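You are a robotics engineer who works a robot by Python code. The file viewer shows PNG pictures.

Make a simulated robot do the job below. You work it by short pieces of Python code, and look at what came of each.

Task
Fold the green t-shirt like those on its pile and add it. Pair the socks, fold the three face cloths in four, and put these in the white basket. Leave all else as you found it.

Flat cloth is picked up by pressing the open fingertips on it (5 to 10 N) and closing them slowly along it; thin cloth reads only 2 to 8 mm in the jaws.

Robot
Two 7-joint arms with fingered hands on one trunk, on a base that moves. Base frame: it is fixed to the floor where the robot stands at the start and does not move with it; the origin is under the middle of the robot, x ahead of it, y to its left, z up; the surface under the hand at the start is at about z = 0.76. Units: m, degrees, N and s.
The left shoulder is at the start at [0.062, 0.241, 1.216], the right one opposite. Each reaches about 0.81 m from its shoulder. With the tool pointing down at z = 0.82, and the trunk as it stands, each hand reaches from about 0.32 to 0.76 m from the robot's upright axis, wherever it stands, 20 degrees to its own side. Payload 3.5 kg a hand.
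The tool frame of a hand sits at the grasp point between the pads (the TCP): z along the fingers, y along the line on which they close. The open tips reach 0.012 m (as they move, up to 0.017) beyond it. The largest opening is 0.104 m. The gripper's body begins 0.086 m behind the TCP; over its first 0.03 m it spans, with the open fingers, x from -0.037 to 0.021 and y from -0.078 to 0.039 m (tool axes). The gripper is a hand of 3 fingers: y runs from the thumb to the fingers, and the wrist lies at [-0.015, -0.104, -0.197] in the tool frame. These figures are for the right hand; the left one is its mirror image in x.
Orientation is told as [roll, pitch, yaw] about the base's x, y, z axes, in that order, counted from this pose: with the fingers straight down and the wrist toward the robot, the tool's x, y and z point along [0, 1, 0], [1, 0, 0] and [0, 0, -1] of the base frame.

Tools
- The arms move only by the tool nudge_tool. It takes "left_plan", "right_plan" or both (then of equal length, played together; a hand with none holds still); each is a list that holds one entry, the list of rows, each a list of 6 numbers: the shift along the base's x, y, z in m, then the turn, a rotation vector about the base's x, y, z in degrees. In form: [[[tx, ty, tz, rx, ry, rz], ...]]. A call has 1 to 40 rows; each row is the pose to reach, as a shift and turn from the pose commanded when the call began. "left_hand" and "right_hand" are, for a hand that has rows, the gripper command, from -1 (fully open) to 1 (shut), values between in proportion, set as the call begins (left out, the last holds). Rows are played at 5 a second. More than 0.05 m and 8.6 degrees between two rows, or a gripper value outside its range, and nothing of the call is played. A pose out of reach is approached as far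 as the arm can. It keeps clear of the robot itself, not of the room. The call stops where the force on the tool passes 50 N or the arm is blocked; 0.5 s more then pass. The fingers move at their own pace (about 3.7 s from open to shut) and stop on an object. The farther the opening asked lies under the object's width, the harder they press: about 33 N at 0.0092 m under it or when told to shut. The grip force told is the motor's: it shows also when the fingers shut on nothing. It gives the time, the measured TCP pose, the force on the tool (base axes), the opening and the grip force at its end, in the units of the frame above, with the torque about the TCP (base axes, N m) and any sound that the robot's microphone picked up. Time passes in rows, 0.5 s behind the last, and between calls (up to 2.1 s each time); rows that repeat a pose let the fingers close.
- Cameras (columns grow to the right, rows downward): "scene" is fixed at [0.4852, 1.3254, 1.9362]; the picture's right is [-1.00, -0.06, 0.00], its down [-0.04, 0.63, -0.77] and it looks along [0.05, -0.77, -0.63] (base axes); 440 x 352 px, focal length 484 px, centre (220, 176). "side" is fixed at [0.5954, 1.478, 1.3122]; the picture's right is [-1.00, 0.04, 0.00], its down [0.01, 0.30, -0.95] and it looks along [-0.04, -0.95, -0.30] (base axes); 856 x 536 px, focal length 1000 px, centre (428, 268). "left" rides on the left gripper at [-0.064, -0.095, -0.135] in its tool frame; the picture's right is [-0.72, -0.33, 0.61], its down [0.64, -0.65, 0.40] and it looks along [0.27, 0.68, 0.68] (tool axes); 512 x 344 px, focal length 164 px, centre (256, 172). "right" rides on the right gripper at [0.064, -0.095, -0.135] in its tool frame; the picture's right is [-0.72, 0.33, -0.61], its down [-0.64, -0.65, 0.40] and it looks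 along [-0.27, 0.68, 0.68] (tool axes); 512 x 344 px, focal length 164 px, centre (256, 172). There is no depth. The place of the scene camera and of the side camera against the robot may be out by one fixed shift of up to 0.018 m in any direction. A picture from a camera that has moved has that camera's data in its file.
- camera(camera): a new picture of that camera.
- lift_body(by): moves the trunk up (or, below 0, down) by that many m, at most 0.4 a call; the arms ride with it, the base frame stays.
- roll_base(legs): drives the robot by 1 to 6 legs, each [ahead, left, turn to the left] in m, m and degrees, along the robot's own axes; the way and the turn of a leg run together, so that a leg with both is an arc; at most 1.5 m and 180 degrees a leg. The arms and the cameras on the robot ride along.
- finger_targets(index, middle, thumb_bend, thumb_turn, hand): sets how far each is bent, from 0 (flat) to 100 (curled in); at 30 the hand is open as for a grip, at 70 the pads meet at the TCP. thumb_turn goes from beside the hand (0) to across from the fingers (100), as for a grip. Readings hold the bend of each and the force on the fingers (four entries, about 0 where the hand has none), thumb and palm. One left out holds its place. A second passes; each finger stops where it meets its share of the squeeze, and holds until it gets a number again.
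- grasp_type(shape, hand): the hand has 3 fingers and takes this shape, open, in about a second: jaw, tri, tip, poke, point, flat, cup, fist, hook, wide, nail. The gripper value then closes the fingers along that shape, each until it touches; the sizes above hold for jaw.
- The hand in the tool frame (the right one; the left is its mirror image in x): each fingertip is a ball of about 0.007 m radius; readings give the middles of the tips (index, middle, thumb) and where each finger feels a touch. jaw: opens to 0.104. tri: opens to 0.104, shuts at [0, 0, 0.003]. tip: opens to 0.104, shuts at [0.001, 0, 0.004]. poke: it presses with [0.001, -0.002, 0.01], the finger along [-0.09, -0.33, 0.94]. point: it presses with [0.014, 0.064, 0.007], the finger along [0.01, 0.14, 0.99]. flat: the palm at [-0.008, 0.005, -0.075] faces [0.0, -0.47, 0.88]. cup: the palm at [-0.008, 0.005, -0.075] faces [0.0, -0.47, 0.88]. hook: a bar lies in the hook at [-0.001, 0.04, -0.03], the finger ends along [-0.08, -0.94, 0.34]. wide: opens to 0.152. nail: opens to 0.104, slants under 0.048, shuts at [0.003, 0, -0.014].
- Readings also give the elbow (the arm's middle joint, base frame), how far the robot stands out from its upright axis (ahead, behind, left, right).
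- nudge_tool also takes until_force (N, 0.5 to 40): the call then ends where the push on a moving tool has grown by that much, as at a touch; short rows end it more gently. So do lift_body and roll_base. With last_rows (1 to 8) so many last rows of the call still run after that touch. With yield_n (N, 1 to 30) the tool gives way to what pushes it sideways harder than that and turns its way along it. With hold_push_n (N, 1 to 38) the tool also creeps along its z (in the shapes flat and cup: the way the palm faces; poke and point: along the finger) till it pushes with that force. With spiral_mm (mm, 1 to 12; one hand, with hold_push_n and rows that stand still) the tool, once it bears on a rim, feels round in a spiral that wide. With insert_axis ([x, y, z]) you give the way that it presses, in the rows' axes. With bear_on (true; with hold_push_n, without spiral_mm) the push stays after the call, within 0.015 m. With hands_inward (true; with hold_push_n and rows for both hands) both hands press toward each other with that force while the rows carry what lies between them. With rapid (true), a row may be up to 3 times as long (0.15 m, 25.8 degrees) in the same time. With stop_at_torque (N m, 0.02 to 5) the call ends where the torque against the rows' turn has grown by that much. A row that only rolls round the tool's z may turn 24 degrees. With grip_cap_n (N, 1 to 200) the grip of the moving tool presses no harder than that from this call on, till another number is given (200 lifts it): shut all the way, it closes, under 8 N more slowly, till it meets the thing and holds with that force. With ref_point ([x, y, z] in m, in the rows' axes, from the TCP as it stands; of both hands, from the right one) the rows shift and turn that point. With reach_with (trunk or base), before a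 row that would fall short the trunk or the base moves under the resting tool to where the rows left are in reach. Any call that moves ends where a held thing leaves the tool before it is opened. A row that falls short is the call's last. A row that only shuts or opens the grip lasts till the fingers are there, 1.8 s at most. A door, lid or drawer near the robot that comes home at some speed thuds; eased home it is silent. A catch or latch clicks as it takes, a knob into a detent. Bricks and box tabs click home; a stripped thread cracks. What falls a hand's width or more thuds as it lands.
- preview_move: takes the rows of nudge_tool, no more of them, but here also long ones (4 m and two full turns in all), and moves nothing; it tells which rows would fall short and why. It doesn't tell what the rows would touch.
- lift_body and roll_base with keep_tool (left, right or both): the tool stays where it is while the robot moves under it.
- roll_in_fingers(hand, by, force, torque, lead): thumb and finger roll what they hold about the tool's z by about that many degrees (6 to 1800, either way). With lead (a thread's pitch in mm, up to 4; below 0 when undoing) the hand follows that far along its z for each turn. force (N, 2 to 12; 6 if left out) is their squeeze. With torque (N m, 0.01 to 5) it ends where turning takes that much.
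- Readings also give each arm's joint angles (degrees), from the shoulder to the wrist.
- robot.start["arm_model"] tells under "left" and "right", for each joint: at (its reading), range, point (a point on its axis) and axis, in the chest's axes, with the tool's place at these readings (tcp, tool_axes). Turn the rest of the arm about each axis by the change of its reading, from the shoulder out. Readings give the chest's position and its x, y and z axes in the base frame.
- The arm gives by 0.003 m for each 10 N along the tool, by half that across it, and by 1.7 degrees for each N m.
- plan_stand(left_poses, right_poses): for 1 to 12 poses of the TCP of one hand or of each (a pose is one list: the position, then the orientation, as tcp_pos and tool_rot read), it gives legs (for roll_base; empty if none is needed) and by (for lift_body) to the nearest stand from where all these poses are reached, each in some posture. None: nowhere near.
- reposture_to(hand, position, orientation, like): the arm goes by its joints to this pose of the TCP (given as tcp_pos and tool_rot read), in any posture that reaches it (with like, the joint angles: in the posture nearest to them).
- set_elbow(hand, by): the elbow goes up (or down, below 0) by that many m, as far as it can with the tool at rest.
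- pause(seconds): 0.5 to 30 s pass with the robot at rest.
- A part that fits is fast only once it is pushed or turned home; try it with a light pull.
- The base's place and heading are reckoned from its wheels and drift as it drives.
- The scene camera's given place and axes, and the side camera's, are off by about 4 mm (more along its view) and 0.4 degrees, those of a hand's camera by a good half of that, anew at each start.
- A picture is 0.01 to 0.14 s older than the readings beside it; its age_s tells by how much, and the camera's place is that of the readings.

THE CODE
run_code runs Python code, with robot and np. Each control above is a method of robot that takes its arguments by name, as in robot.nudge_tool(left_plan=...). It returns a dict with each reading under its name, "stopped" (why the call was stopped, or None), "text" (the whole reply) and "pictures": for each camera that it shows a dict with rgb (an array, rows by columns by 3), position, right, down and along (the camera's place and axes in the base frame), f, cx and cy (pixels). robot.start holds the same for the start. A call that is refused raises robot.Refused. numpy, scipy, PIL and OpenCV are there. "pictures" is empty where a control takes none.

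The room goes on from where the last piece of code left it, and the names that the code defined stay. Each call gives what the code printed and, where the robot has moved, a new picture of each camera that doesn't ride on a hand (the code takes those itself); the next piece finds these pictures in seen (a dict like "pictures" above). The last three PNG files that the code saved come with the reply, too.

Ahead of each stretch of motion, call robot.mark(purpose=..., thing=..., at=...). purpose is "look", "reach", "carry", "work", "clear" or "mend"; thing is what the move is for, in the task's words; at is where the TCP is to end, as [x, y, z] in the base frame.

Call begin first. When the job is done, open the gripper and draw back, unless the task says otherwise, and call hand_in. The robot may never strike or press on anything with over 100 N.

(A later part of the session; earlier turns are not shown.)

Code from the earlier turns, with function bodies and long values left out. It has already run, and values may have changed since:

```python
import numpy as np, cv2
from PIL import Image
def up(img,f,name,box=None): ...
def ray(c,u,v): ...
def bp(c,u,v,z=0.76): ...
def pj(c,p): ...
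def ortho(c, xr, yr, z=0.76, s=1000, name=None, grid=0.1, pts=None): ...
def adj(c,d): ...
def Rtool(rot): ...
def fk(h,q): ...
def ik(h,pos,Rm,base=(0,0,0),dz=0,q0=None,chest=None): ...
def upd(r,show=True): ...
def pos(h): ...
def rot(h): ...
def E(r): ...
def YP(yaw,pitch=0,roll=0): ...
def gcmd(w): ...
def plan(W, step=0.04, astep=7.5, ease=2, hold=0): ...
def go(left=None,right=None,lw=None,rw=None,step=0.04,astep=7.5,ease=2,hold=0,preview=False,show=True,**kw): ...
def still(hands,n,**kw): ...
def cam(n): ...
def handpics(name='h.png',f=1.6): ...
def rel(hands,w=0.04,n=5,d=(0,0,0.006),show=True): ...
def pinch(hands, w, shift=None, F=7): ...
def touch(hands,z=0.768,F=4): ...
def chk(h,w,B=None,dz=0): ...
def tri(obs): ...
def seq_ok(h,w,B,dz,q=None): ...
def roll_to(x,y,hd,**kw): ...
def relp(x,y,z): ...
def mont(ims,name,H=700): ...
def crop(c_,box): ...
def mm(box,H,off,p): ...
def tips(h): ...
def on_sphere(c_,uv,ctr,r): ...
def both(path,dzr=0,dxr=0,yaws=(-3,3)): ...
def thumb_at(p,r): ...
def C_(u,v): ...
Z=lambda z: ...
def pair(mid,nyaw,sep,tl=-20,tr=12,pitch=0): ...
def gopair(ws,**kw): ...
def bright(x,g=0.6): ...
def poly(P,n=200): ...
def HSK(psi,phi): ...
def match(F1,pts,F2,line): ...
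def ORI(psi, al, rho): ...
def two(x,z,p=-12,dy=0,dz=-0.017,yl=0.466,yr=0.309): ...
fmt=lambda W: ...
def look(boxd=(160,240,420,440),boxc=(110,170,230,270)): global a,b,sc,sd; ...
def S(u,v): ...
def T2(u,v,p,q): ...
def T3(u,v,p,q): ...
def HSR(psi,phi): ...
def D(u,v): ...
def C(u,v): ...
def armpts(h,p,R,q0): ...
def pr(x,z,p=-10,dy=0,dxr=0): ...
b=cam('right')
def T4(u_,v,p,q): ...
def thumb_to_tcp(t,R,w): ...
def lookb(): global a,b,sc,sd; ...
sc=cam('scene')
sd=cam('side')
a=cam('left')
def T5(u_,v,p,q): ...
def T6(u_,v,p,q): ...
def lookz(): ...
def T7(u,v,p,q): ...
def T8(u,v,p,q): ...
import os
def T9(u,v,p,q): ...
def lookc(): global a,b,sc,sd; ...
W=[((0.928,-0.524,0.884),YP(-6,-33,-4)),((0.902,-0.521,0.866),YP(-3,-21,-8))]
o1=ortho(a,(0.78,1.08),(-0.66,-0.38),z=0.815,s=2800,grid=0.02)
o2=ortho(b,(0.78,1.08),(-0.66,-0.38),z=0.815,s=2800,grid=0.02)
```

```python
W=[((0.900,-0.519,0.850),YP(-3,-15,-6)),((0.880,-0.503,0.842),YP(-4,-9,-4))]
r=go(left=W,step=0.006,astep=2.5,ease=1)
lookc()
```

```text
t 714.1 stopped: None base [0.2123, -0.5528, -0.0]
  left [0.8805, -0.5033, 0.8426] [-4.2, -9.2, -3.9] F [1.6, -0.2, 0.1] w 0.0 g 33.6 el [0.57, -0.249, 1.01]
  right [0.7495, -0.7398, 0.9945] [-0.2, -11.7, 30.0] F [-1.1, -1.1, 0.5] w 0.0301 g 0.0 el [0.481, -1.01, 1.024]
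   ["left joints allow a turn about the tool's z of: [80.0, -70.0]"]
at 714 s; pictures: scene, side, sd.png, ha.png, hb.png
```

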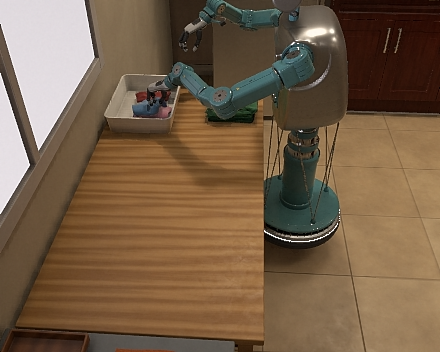

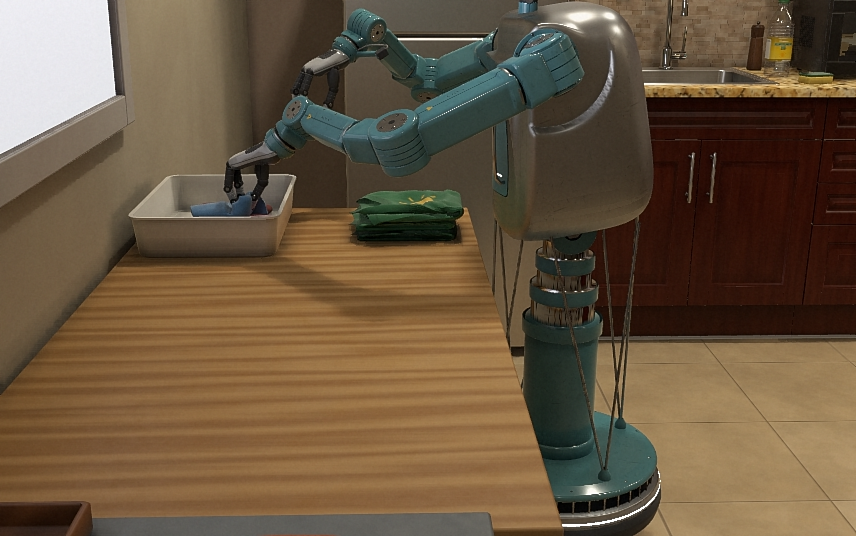

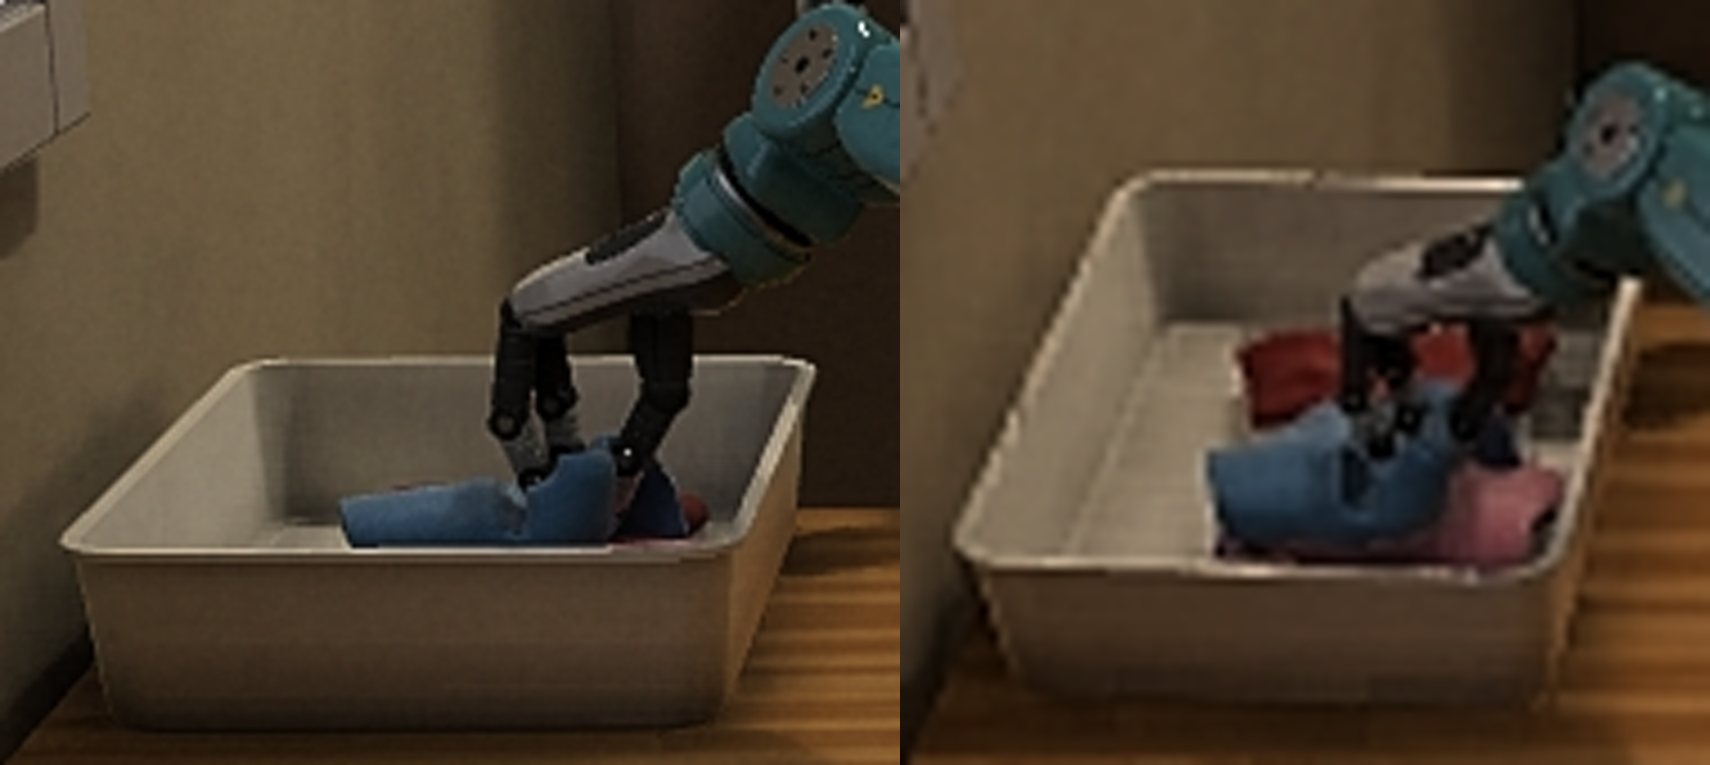

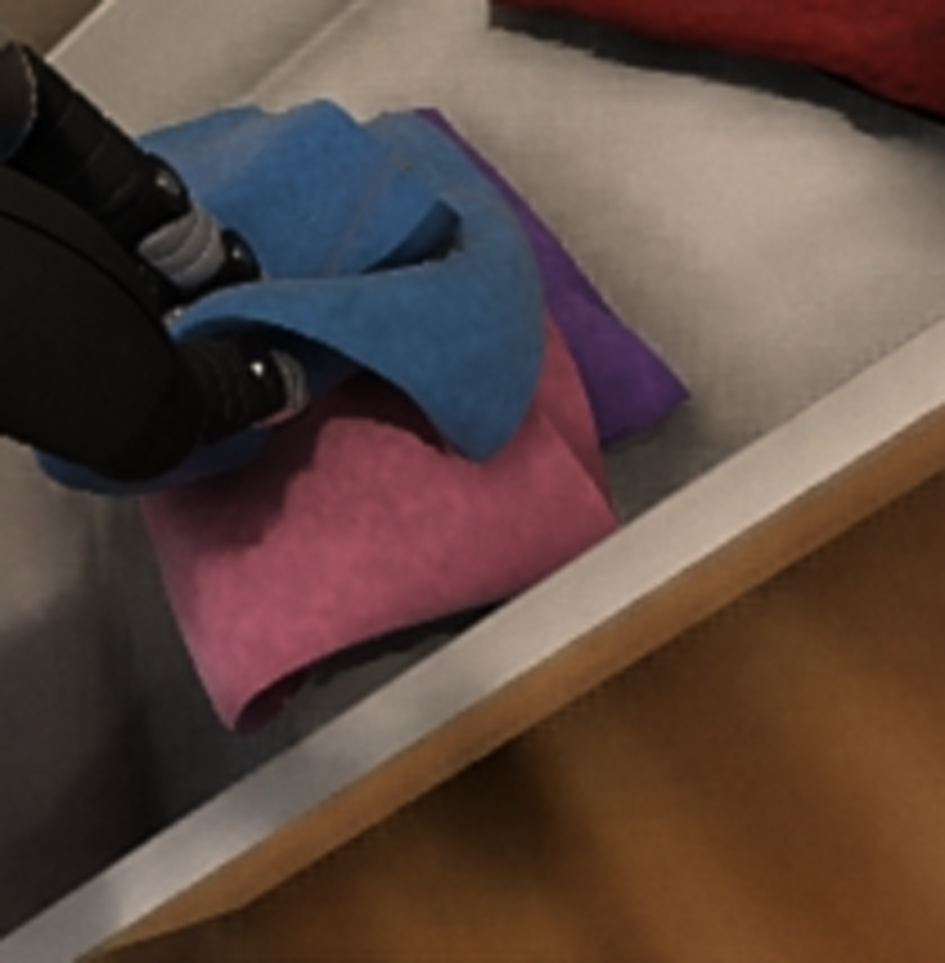

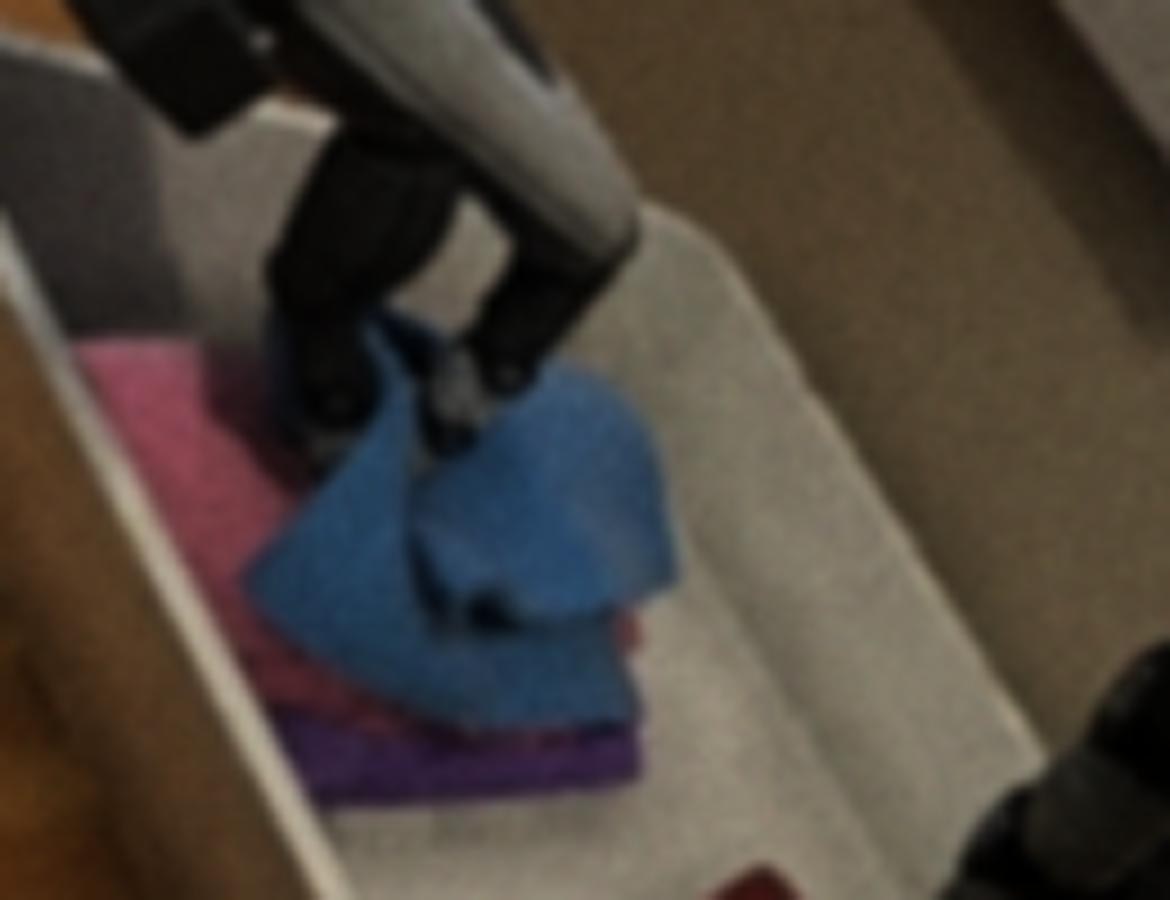

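```python
W=[((0.897,-0.519,0.845),YP(8,-11,-18))]
r=go(left=W,step=0.005,astep=3,ease=1)
lookc()
```

```text
t 716.4 stopped: None base [0.2123, -0.5528, -0.0]
  left [0.8965, -0.5182, 0.8437] [-17.7, -10.8, 7.8] F [0.2, 1.1, 0.2] w 0.0 g 32.2 el [0.562, -0.257, 0.99]
  right [0.7494, -0.7398, 0.9946] [-0.2, -11.7, 30.0] F [-1.2, -1.1, 0.3] w 0.0301 g 0.0 el [0.481, -1.01, 1.024]
   ["left joints allow a turn about the tool's z of: [40.0, -70.0]"]
at 716 s; pictures: scene, side, sd.png, ha.png, hb.png
```

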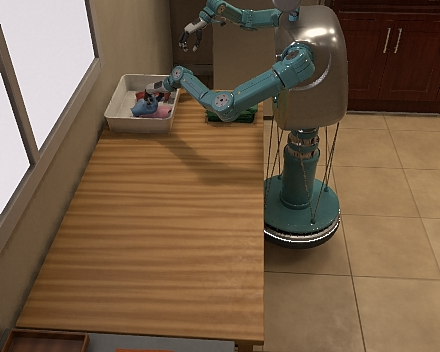

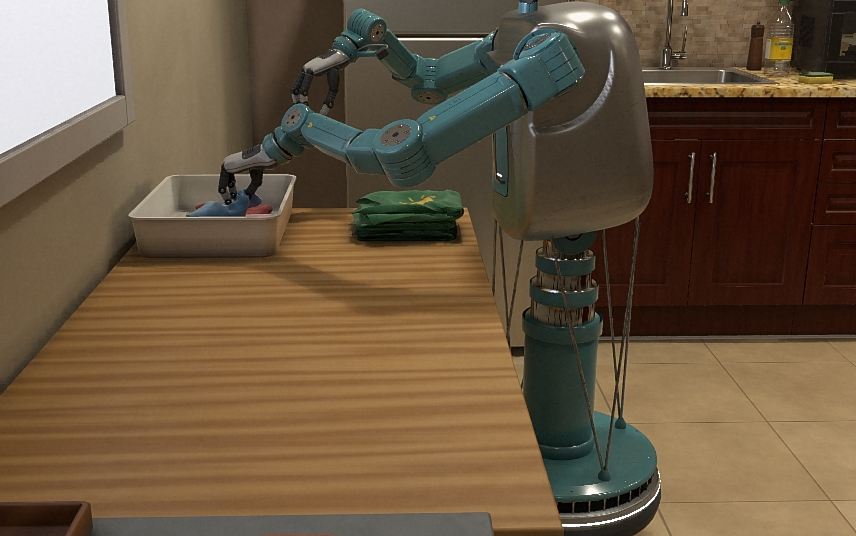

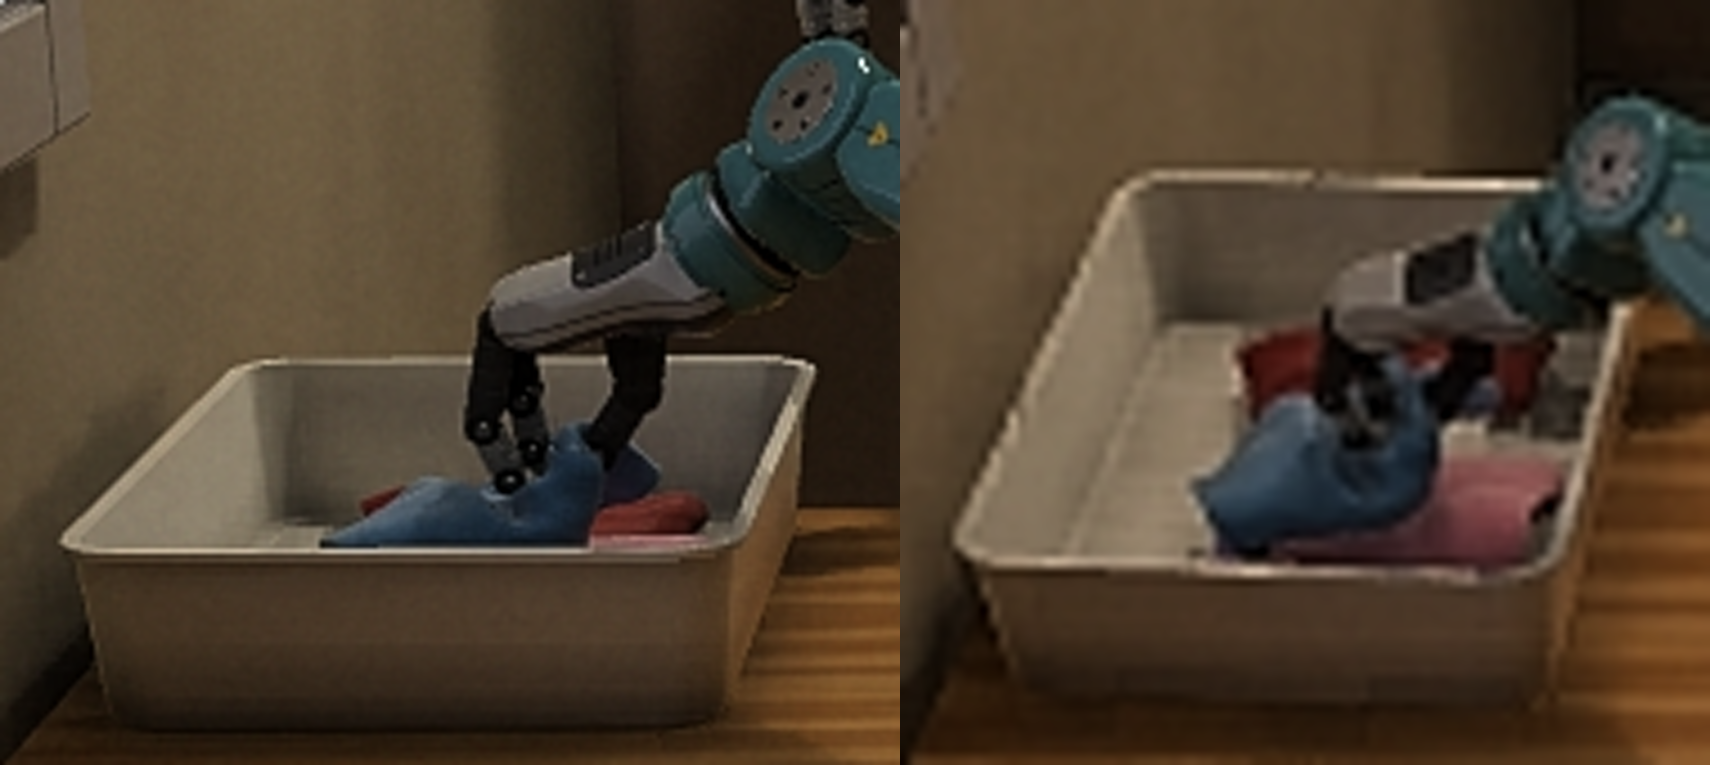

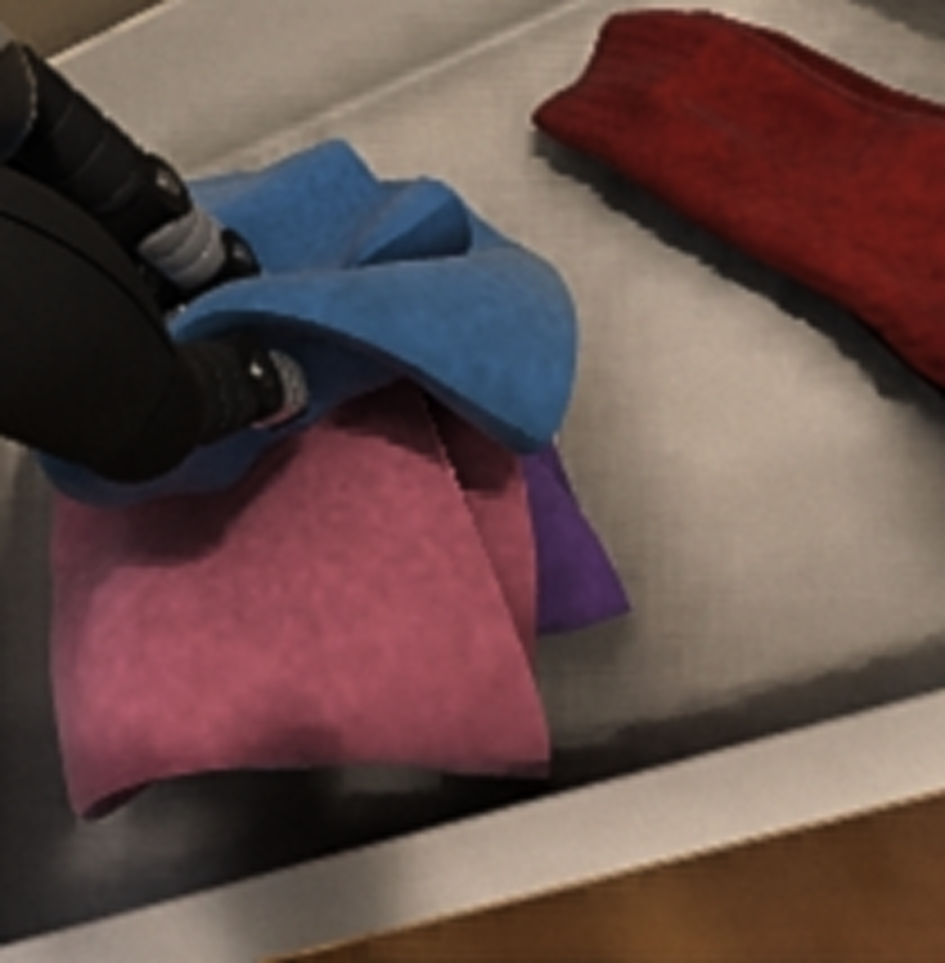

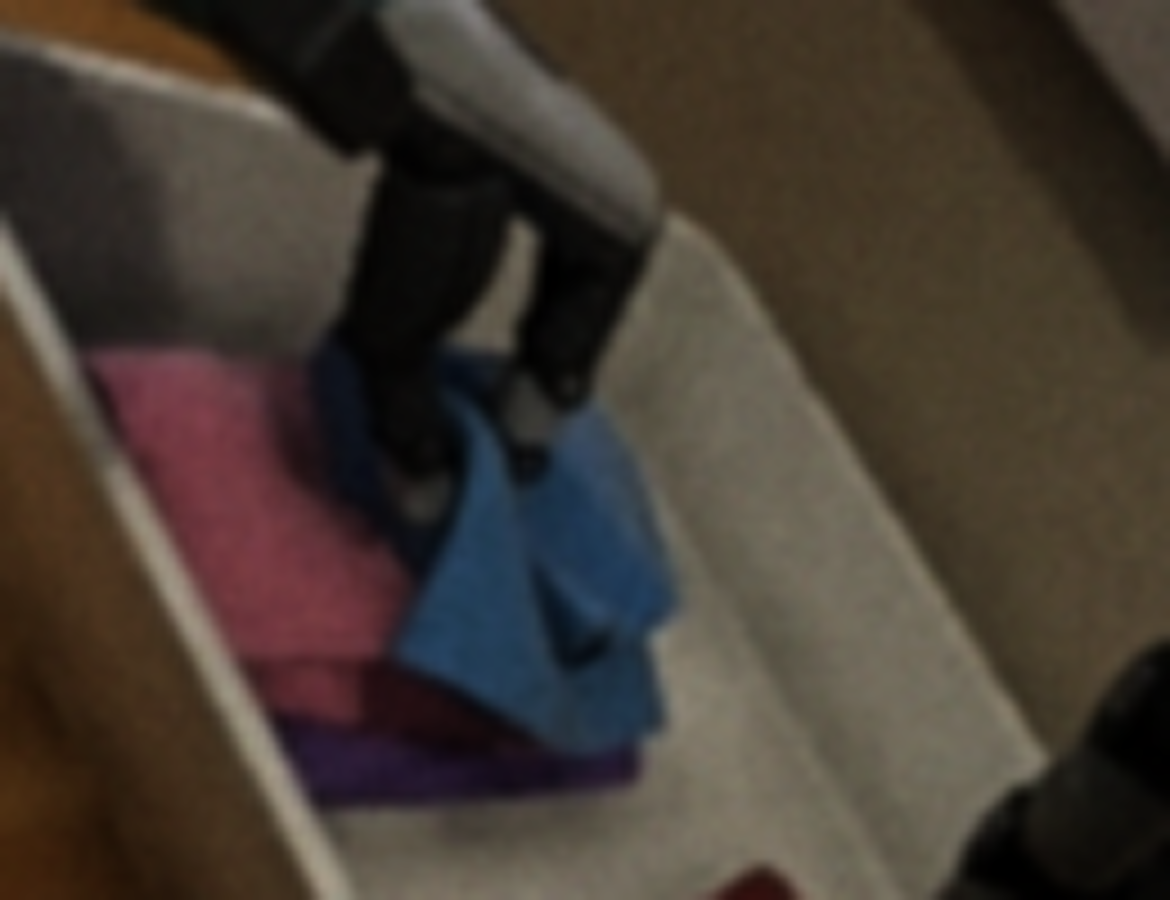

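```python
r=go(left=[((0.885,-0.519,0.843),YP(6,-11,-18))],step=0.005,astep=3,ease=1)
robot.mark(purpose='clear',thing='blue face cloth',at=[0.865,-0.51,0.91])
r=go(left=[((0.876,-0.519,0.844),YP(6,-9,-17)),((0.870,-0.519,0.848),YP(5,-7,-15))],lw=0.047,step=0.002,astep=1,ease=0,hold=2)
lookc()
```

```text
t 717.4 stopped: None base [0.2123, -0.5528, -0.0]
  left [0.8853, -0.5193, 0.8425] [-18.0, -11.3, 6.4] F [1.8, 0.2, 0.6] w 0.0 g 33.5 el [0.557, -0.248, 0.985]
  right [0.7495, -0.7398, 0.9945] [-0.2, -11.7, 30.0] F [-1.2, -1.2, 0.1] w 0.0301 g 0.0 el [0.481, -1.01, 1.024]
   ["left joints allow a turn about the tool's z of: [40.0, -80.0]"]
t 719.7 stopped: None base [0.2123, -0.5528, -0.0]
  left [0.87, -0.5192, 0.8482] [-15.2, -6.9, 5.0] F [0.6, 0.5, 0.2] w 0.0479 g 0.1 el [0.563, -0.247, 0.997]
  right [0.7495, -0.7398, 0.9945] [-0.2, -11.7, 30.0] F [-1.2, -1.3, 0.0] w 0.0301 g 0.1 el [0.481, -1.01, 1.024]
   ["left joints allow a turn about the tool's z of: [50.0, -80.0]"]
at 720 s; pictures: scene, side, sd.png, ha.png, hb.png
```

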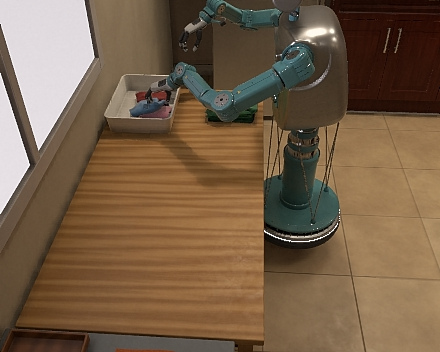

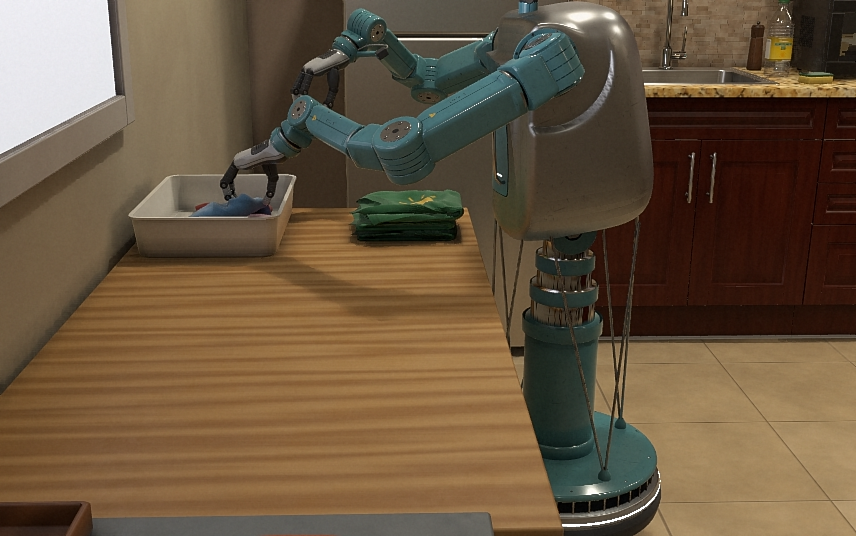

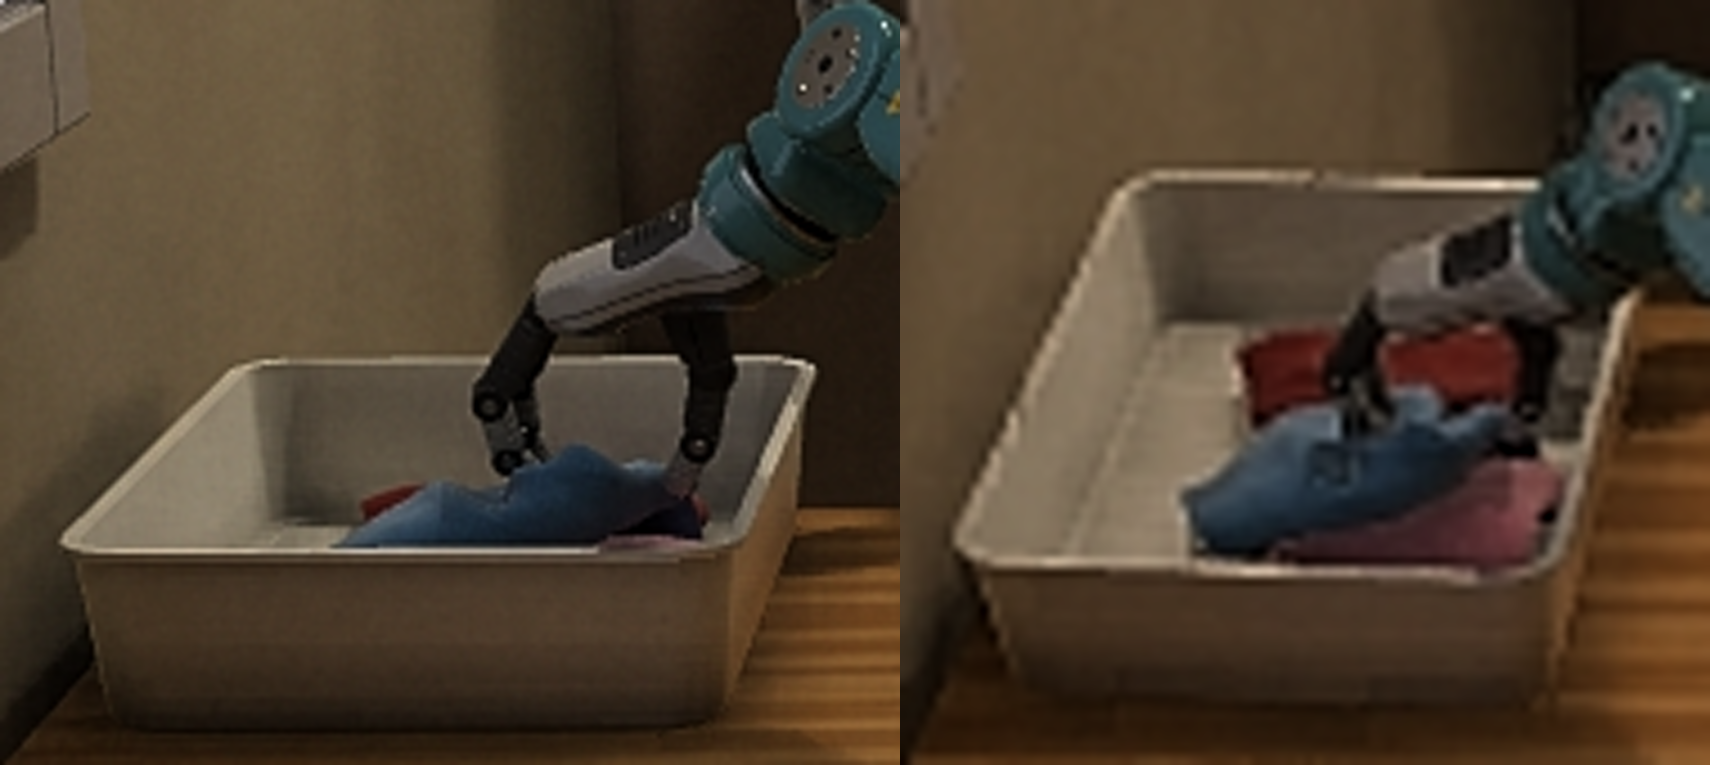

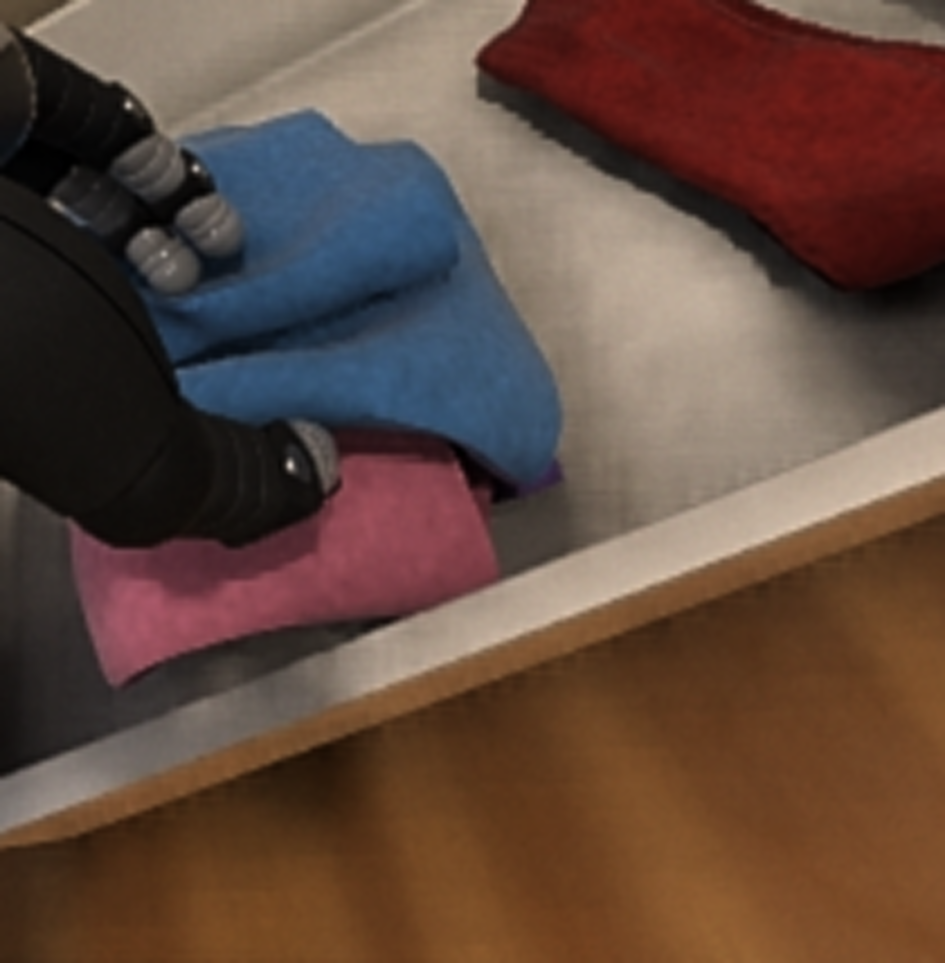

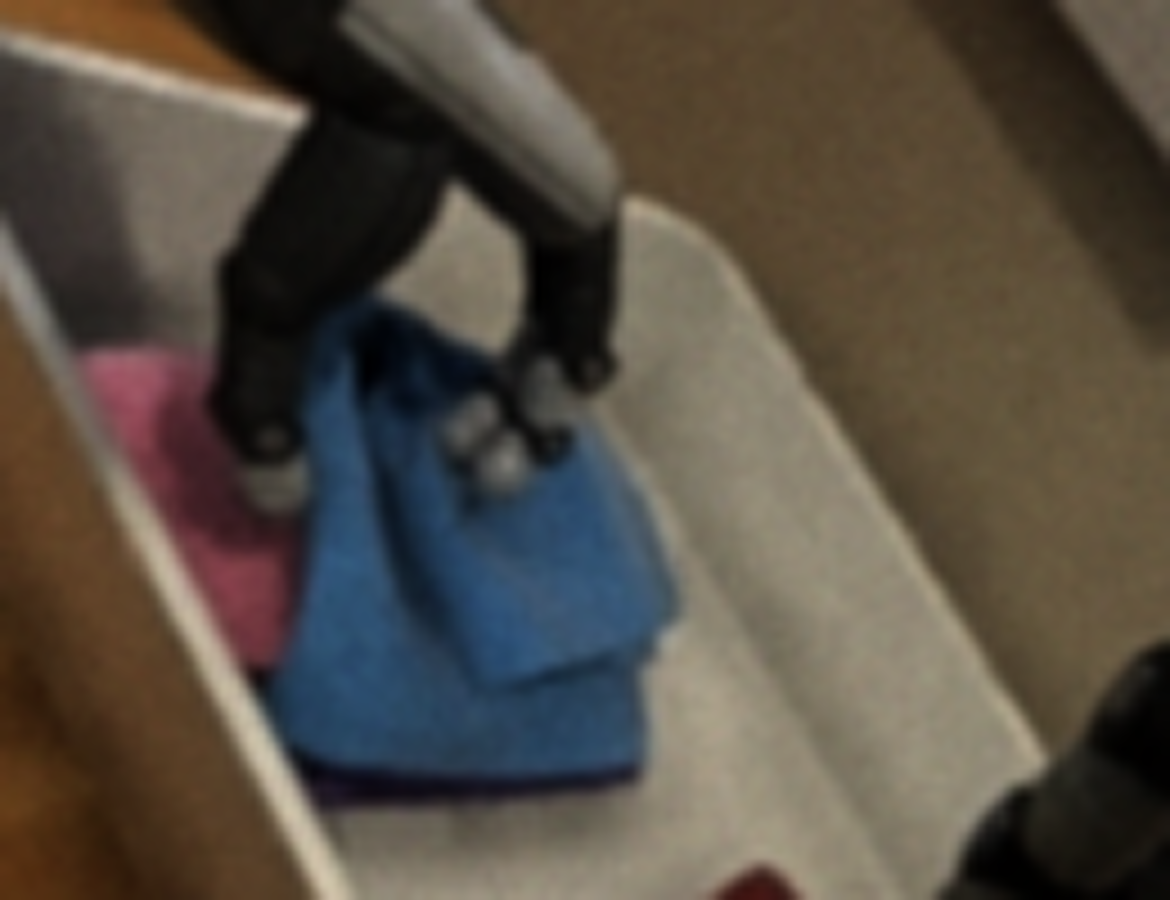

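```python
r=go(left=[((0.870,-0.512,0.878),YP(4,-6,-11)),((0.872,-0.495,0.915),YP(2,-6,-3))],step=0.014,astep=3,ease=1)
lookc()
o1=ortho(a,(0.78,1.08),(-0.66,-0.38),z=0.82,s=2800,grid=0.02,name='o1.png')
o2=ortho(b,(0.78,1.08),(-0.66,-0.38),z=0.82,s=2800,grid=0.02,name='o2.png')
Image.fromarray(bright(np.concatenate([np.array(Image.open('o1.png')),np.array(Image.open('o2.png'))],1),1.6)).save('sd.png')
os.remove('o1.png'); os.remove('o2.png')
```

```text
t 721.3 stopped: None base [0.2123, -0.5528, -0.0]
  left [0.8718, -0.4951, 0.9152] [-3.0, -6.0, 1.9] F [0.1, -0.4, -0.2] w 0.0479 g 0.0 el [0.584, -0.253, 1.043]
  right [0.7494, -0.7399, 0.9945] [-0.2, -11.7, 30.0] F [-1.0, -1.3, 0.0] w 0.0301 g 0.0 el [0.481, -1.01, 1.024]
   ["left joints allow a turn about the tool's z of: [90.0, -70.0]"]
at 721 s; pictures: scene, side, ha.png, hb.png, sd.png
```

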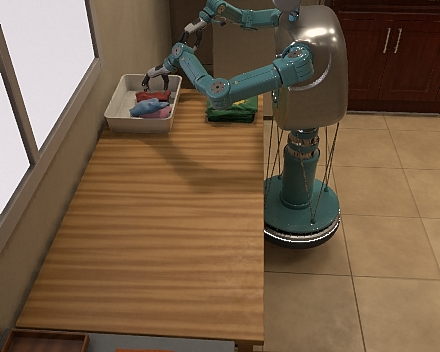

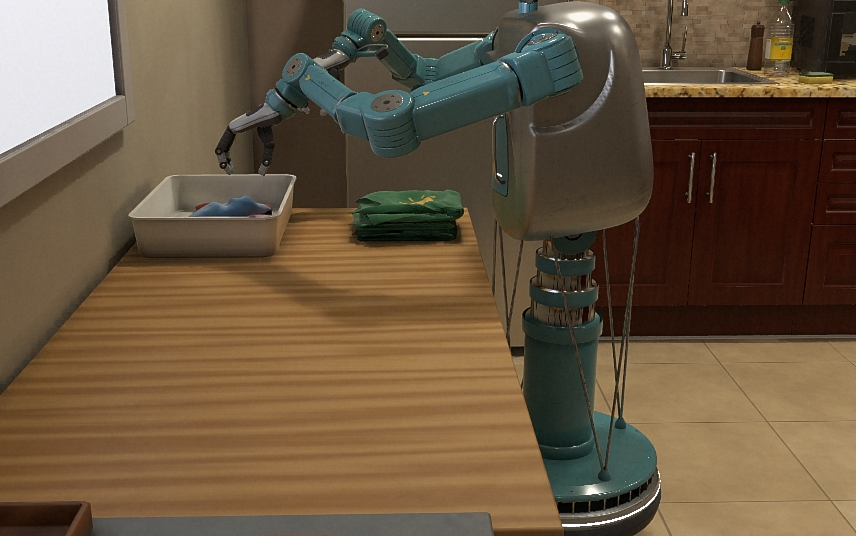

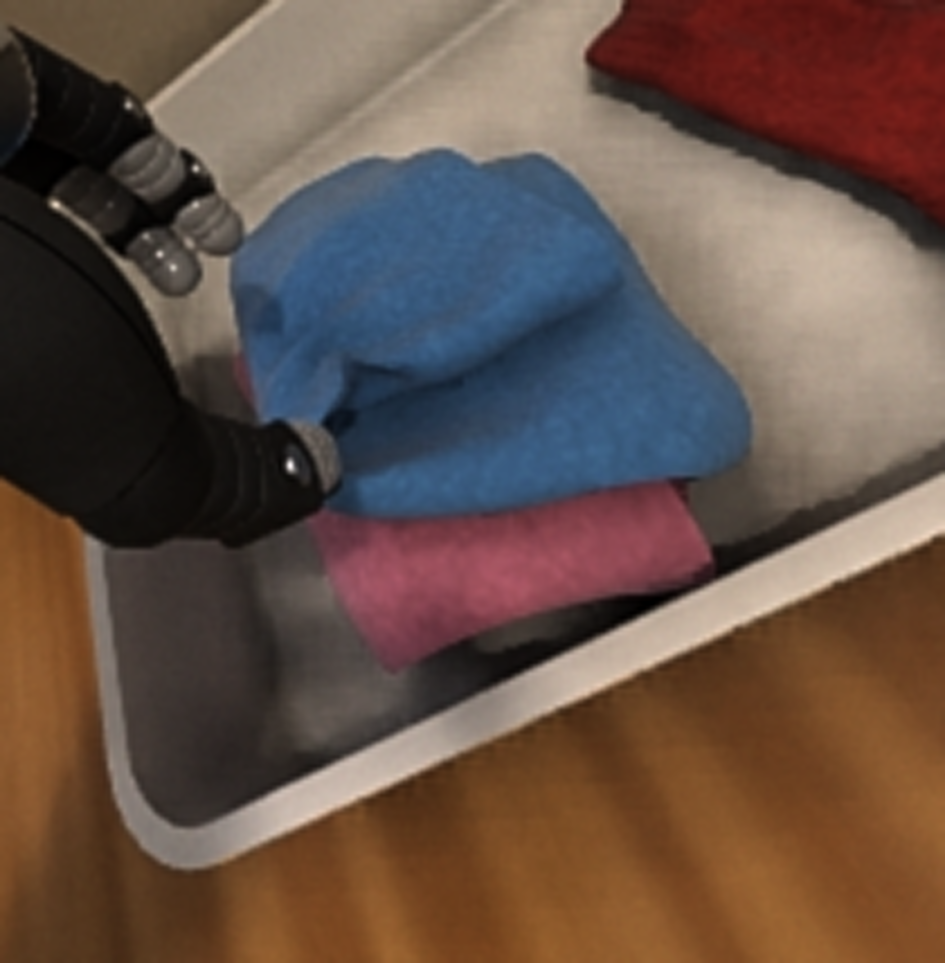

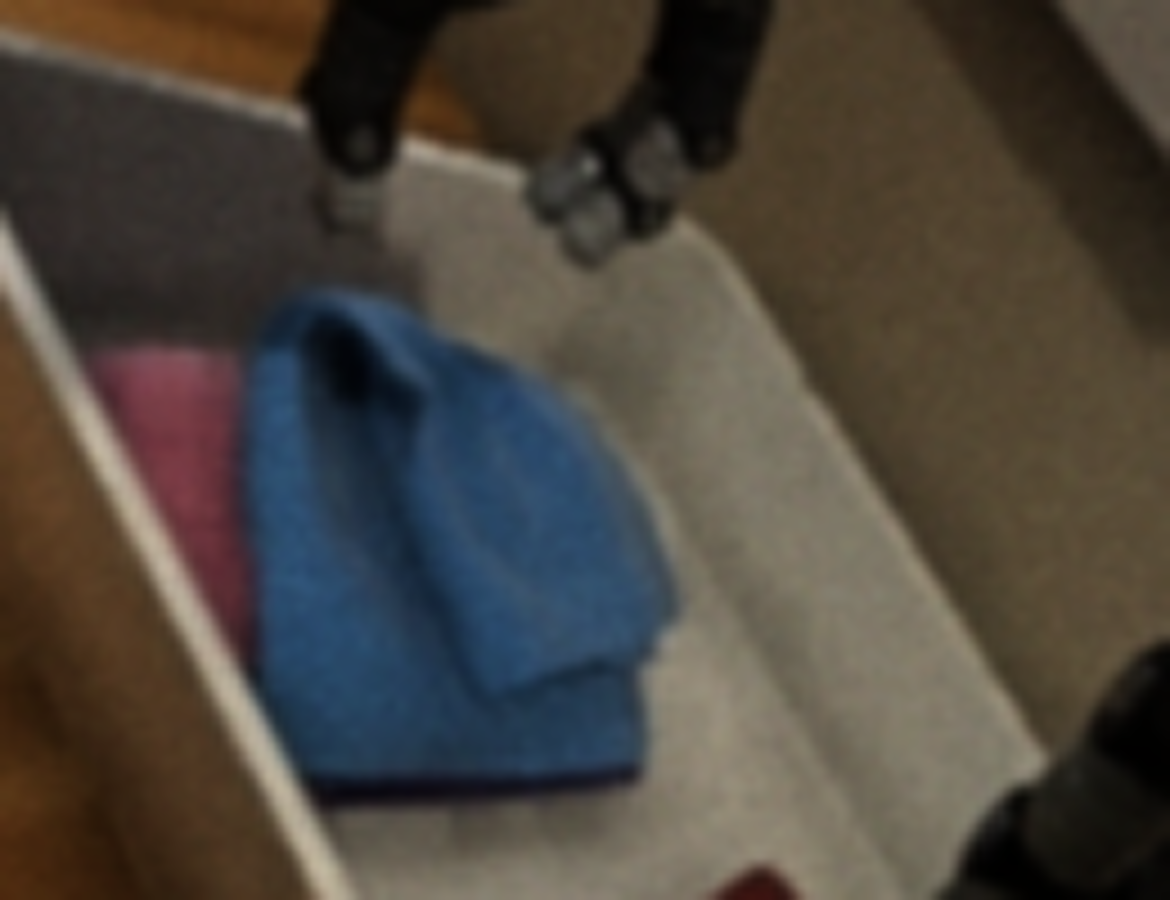

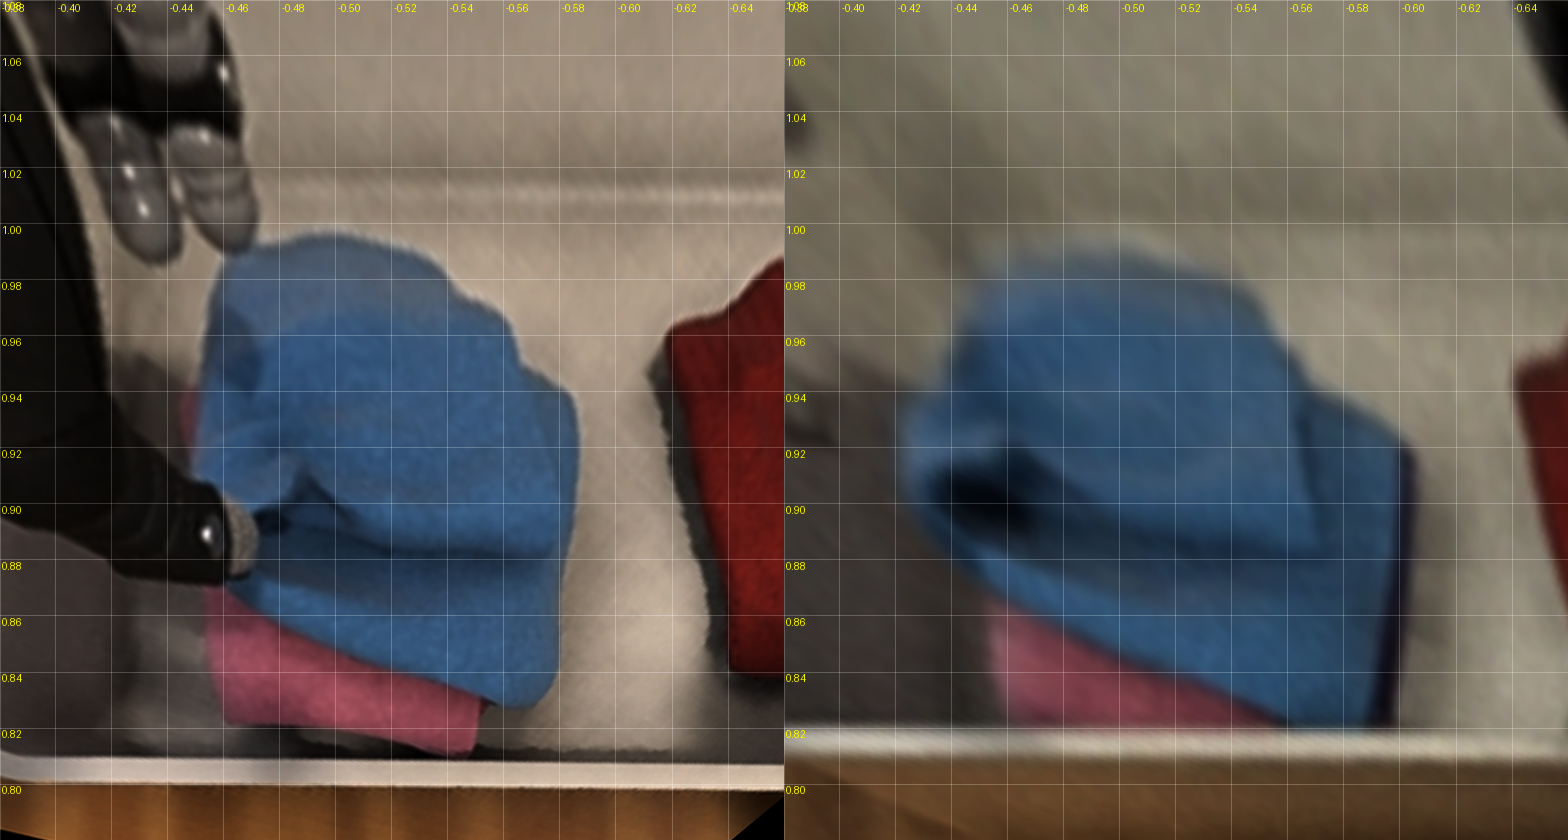

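```python
for nm,x in dict(topfold=(622,280,490,697),topfold2=(615,245,520,680),botcorner=(545,157,640,765),ridge=(455,150,655,640),kink=(342,352,425,385)).items(): print(nm,T9(*x))
A=cv2.resize(bright(a['rgb'],1.7)[150:260,250:390],None,fx=8,fy=8,interpolation=cv2.INTER_CUBIC)
g=A[...,2].astype('f4'); g=np.clip((g-60)*2.2,0,255).astype('u1'); Image.fromarray(g).save('ha.png')
# average several right pictures to cut the grain
bs=np.mean([cam('right')['rgb'].astype('f4') for i in range(8)],0)
Bq=cv2.resize(bs[105:175,160:230],None,fx=13,fy=13,interpolation=cv2.INTER_CUBIC); Image.fromarray(np.clip(Bq*2.2,0,255).astype('u1')).save('hb.png')
ss=np.mean([cam('side')['rgb'].astype('f4') for i in range(6)],0)
S=cv2.resize(ss[180:230,175:290],None,fx=11,fy=11,interpolation=cv2.INTER_CUBIC); Image.fromarray(np.clip(S*1.7,0,255).astype('u1')).save('sd.png')
print(a['position'],b['position'])
```

```text
topfold (array([ 0.879 , -0.5753,  0.8259]), [np.float64(0.3), np.float64(0.2)])
topfold2 (array([ 0.8812, -0.5786,  0.8381]), [np.float64(1.3), np.float64(0.7)])
botcorner (array([ 0.9523, -0.5873,  0.7944]), [np.float64(1.2), np.float64(0.7)])
ridge (array([ 0.9517, -0.562 ,  0.8276]), [np.float64(1.7), np.float64(1.0)])
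kink (array([ 0.8838, -0.4995,  0.8616]), [np.float64(2.9), np.float64(1.6)])
[ 0.7653 -0.5553  1.0437] [ 0.6128 -0.744   1.1077]
at 721 s; pictures: ha.png, hb.png, sd.png
```

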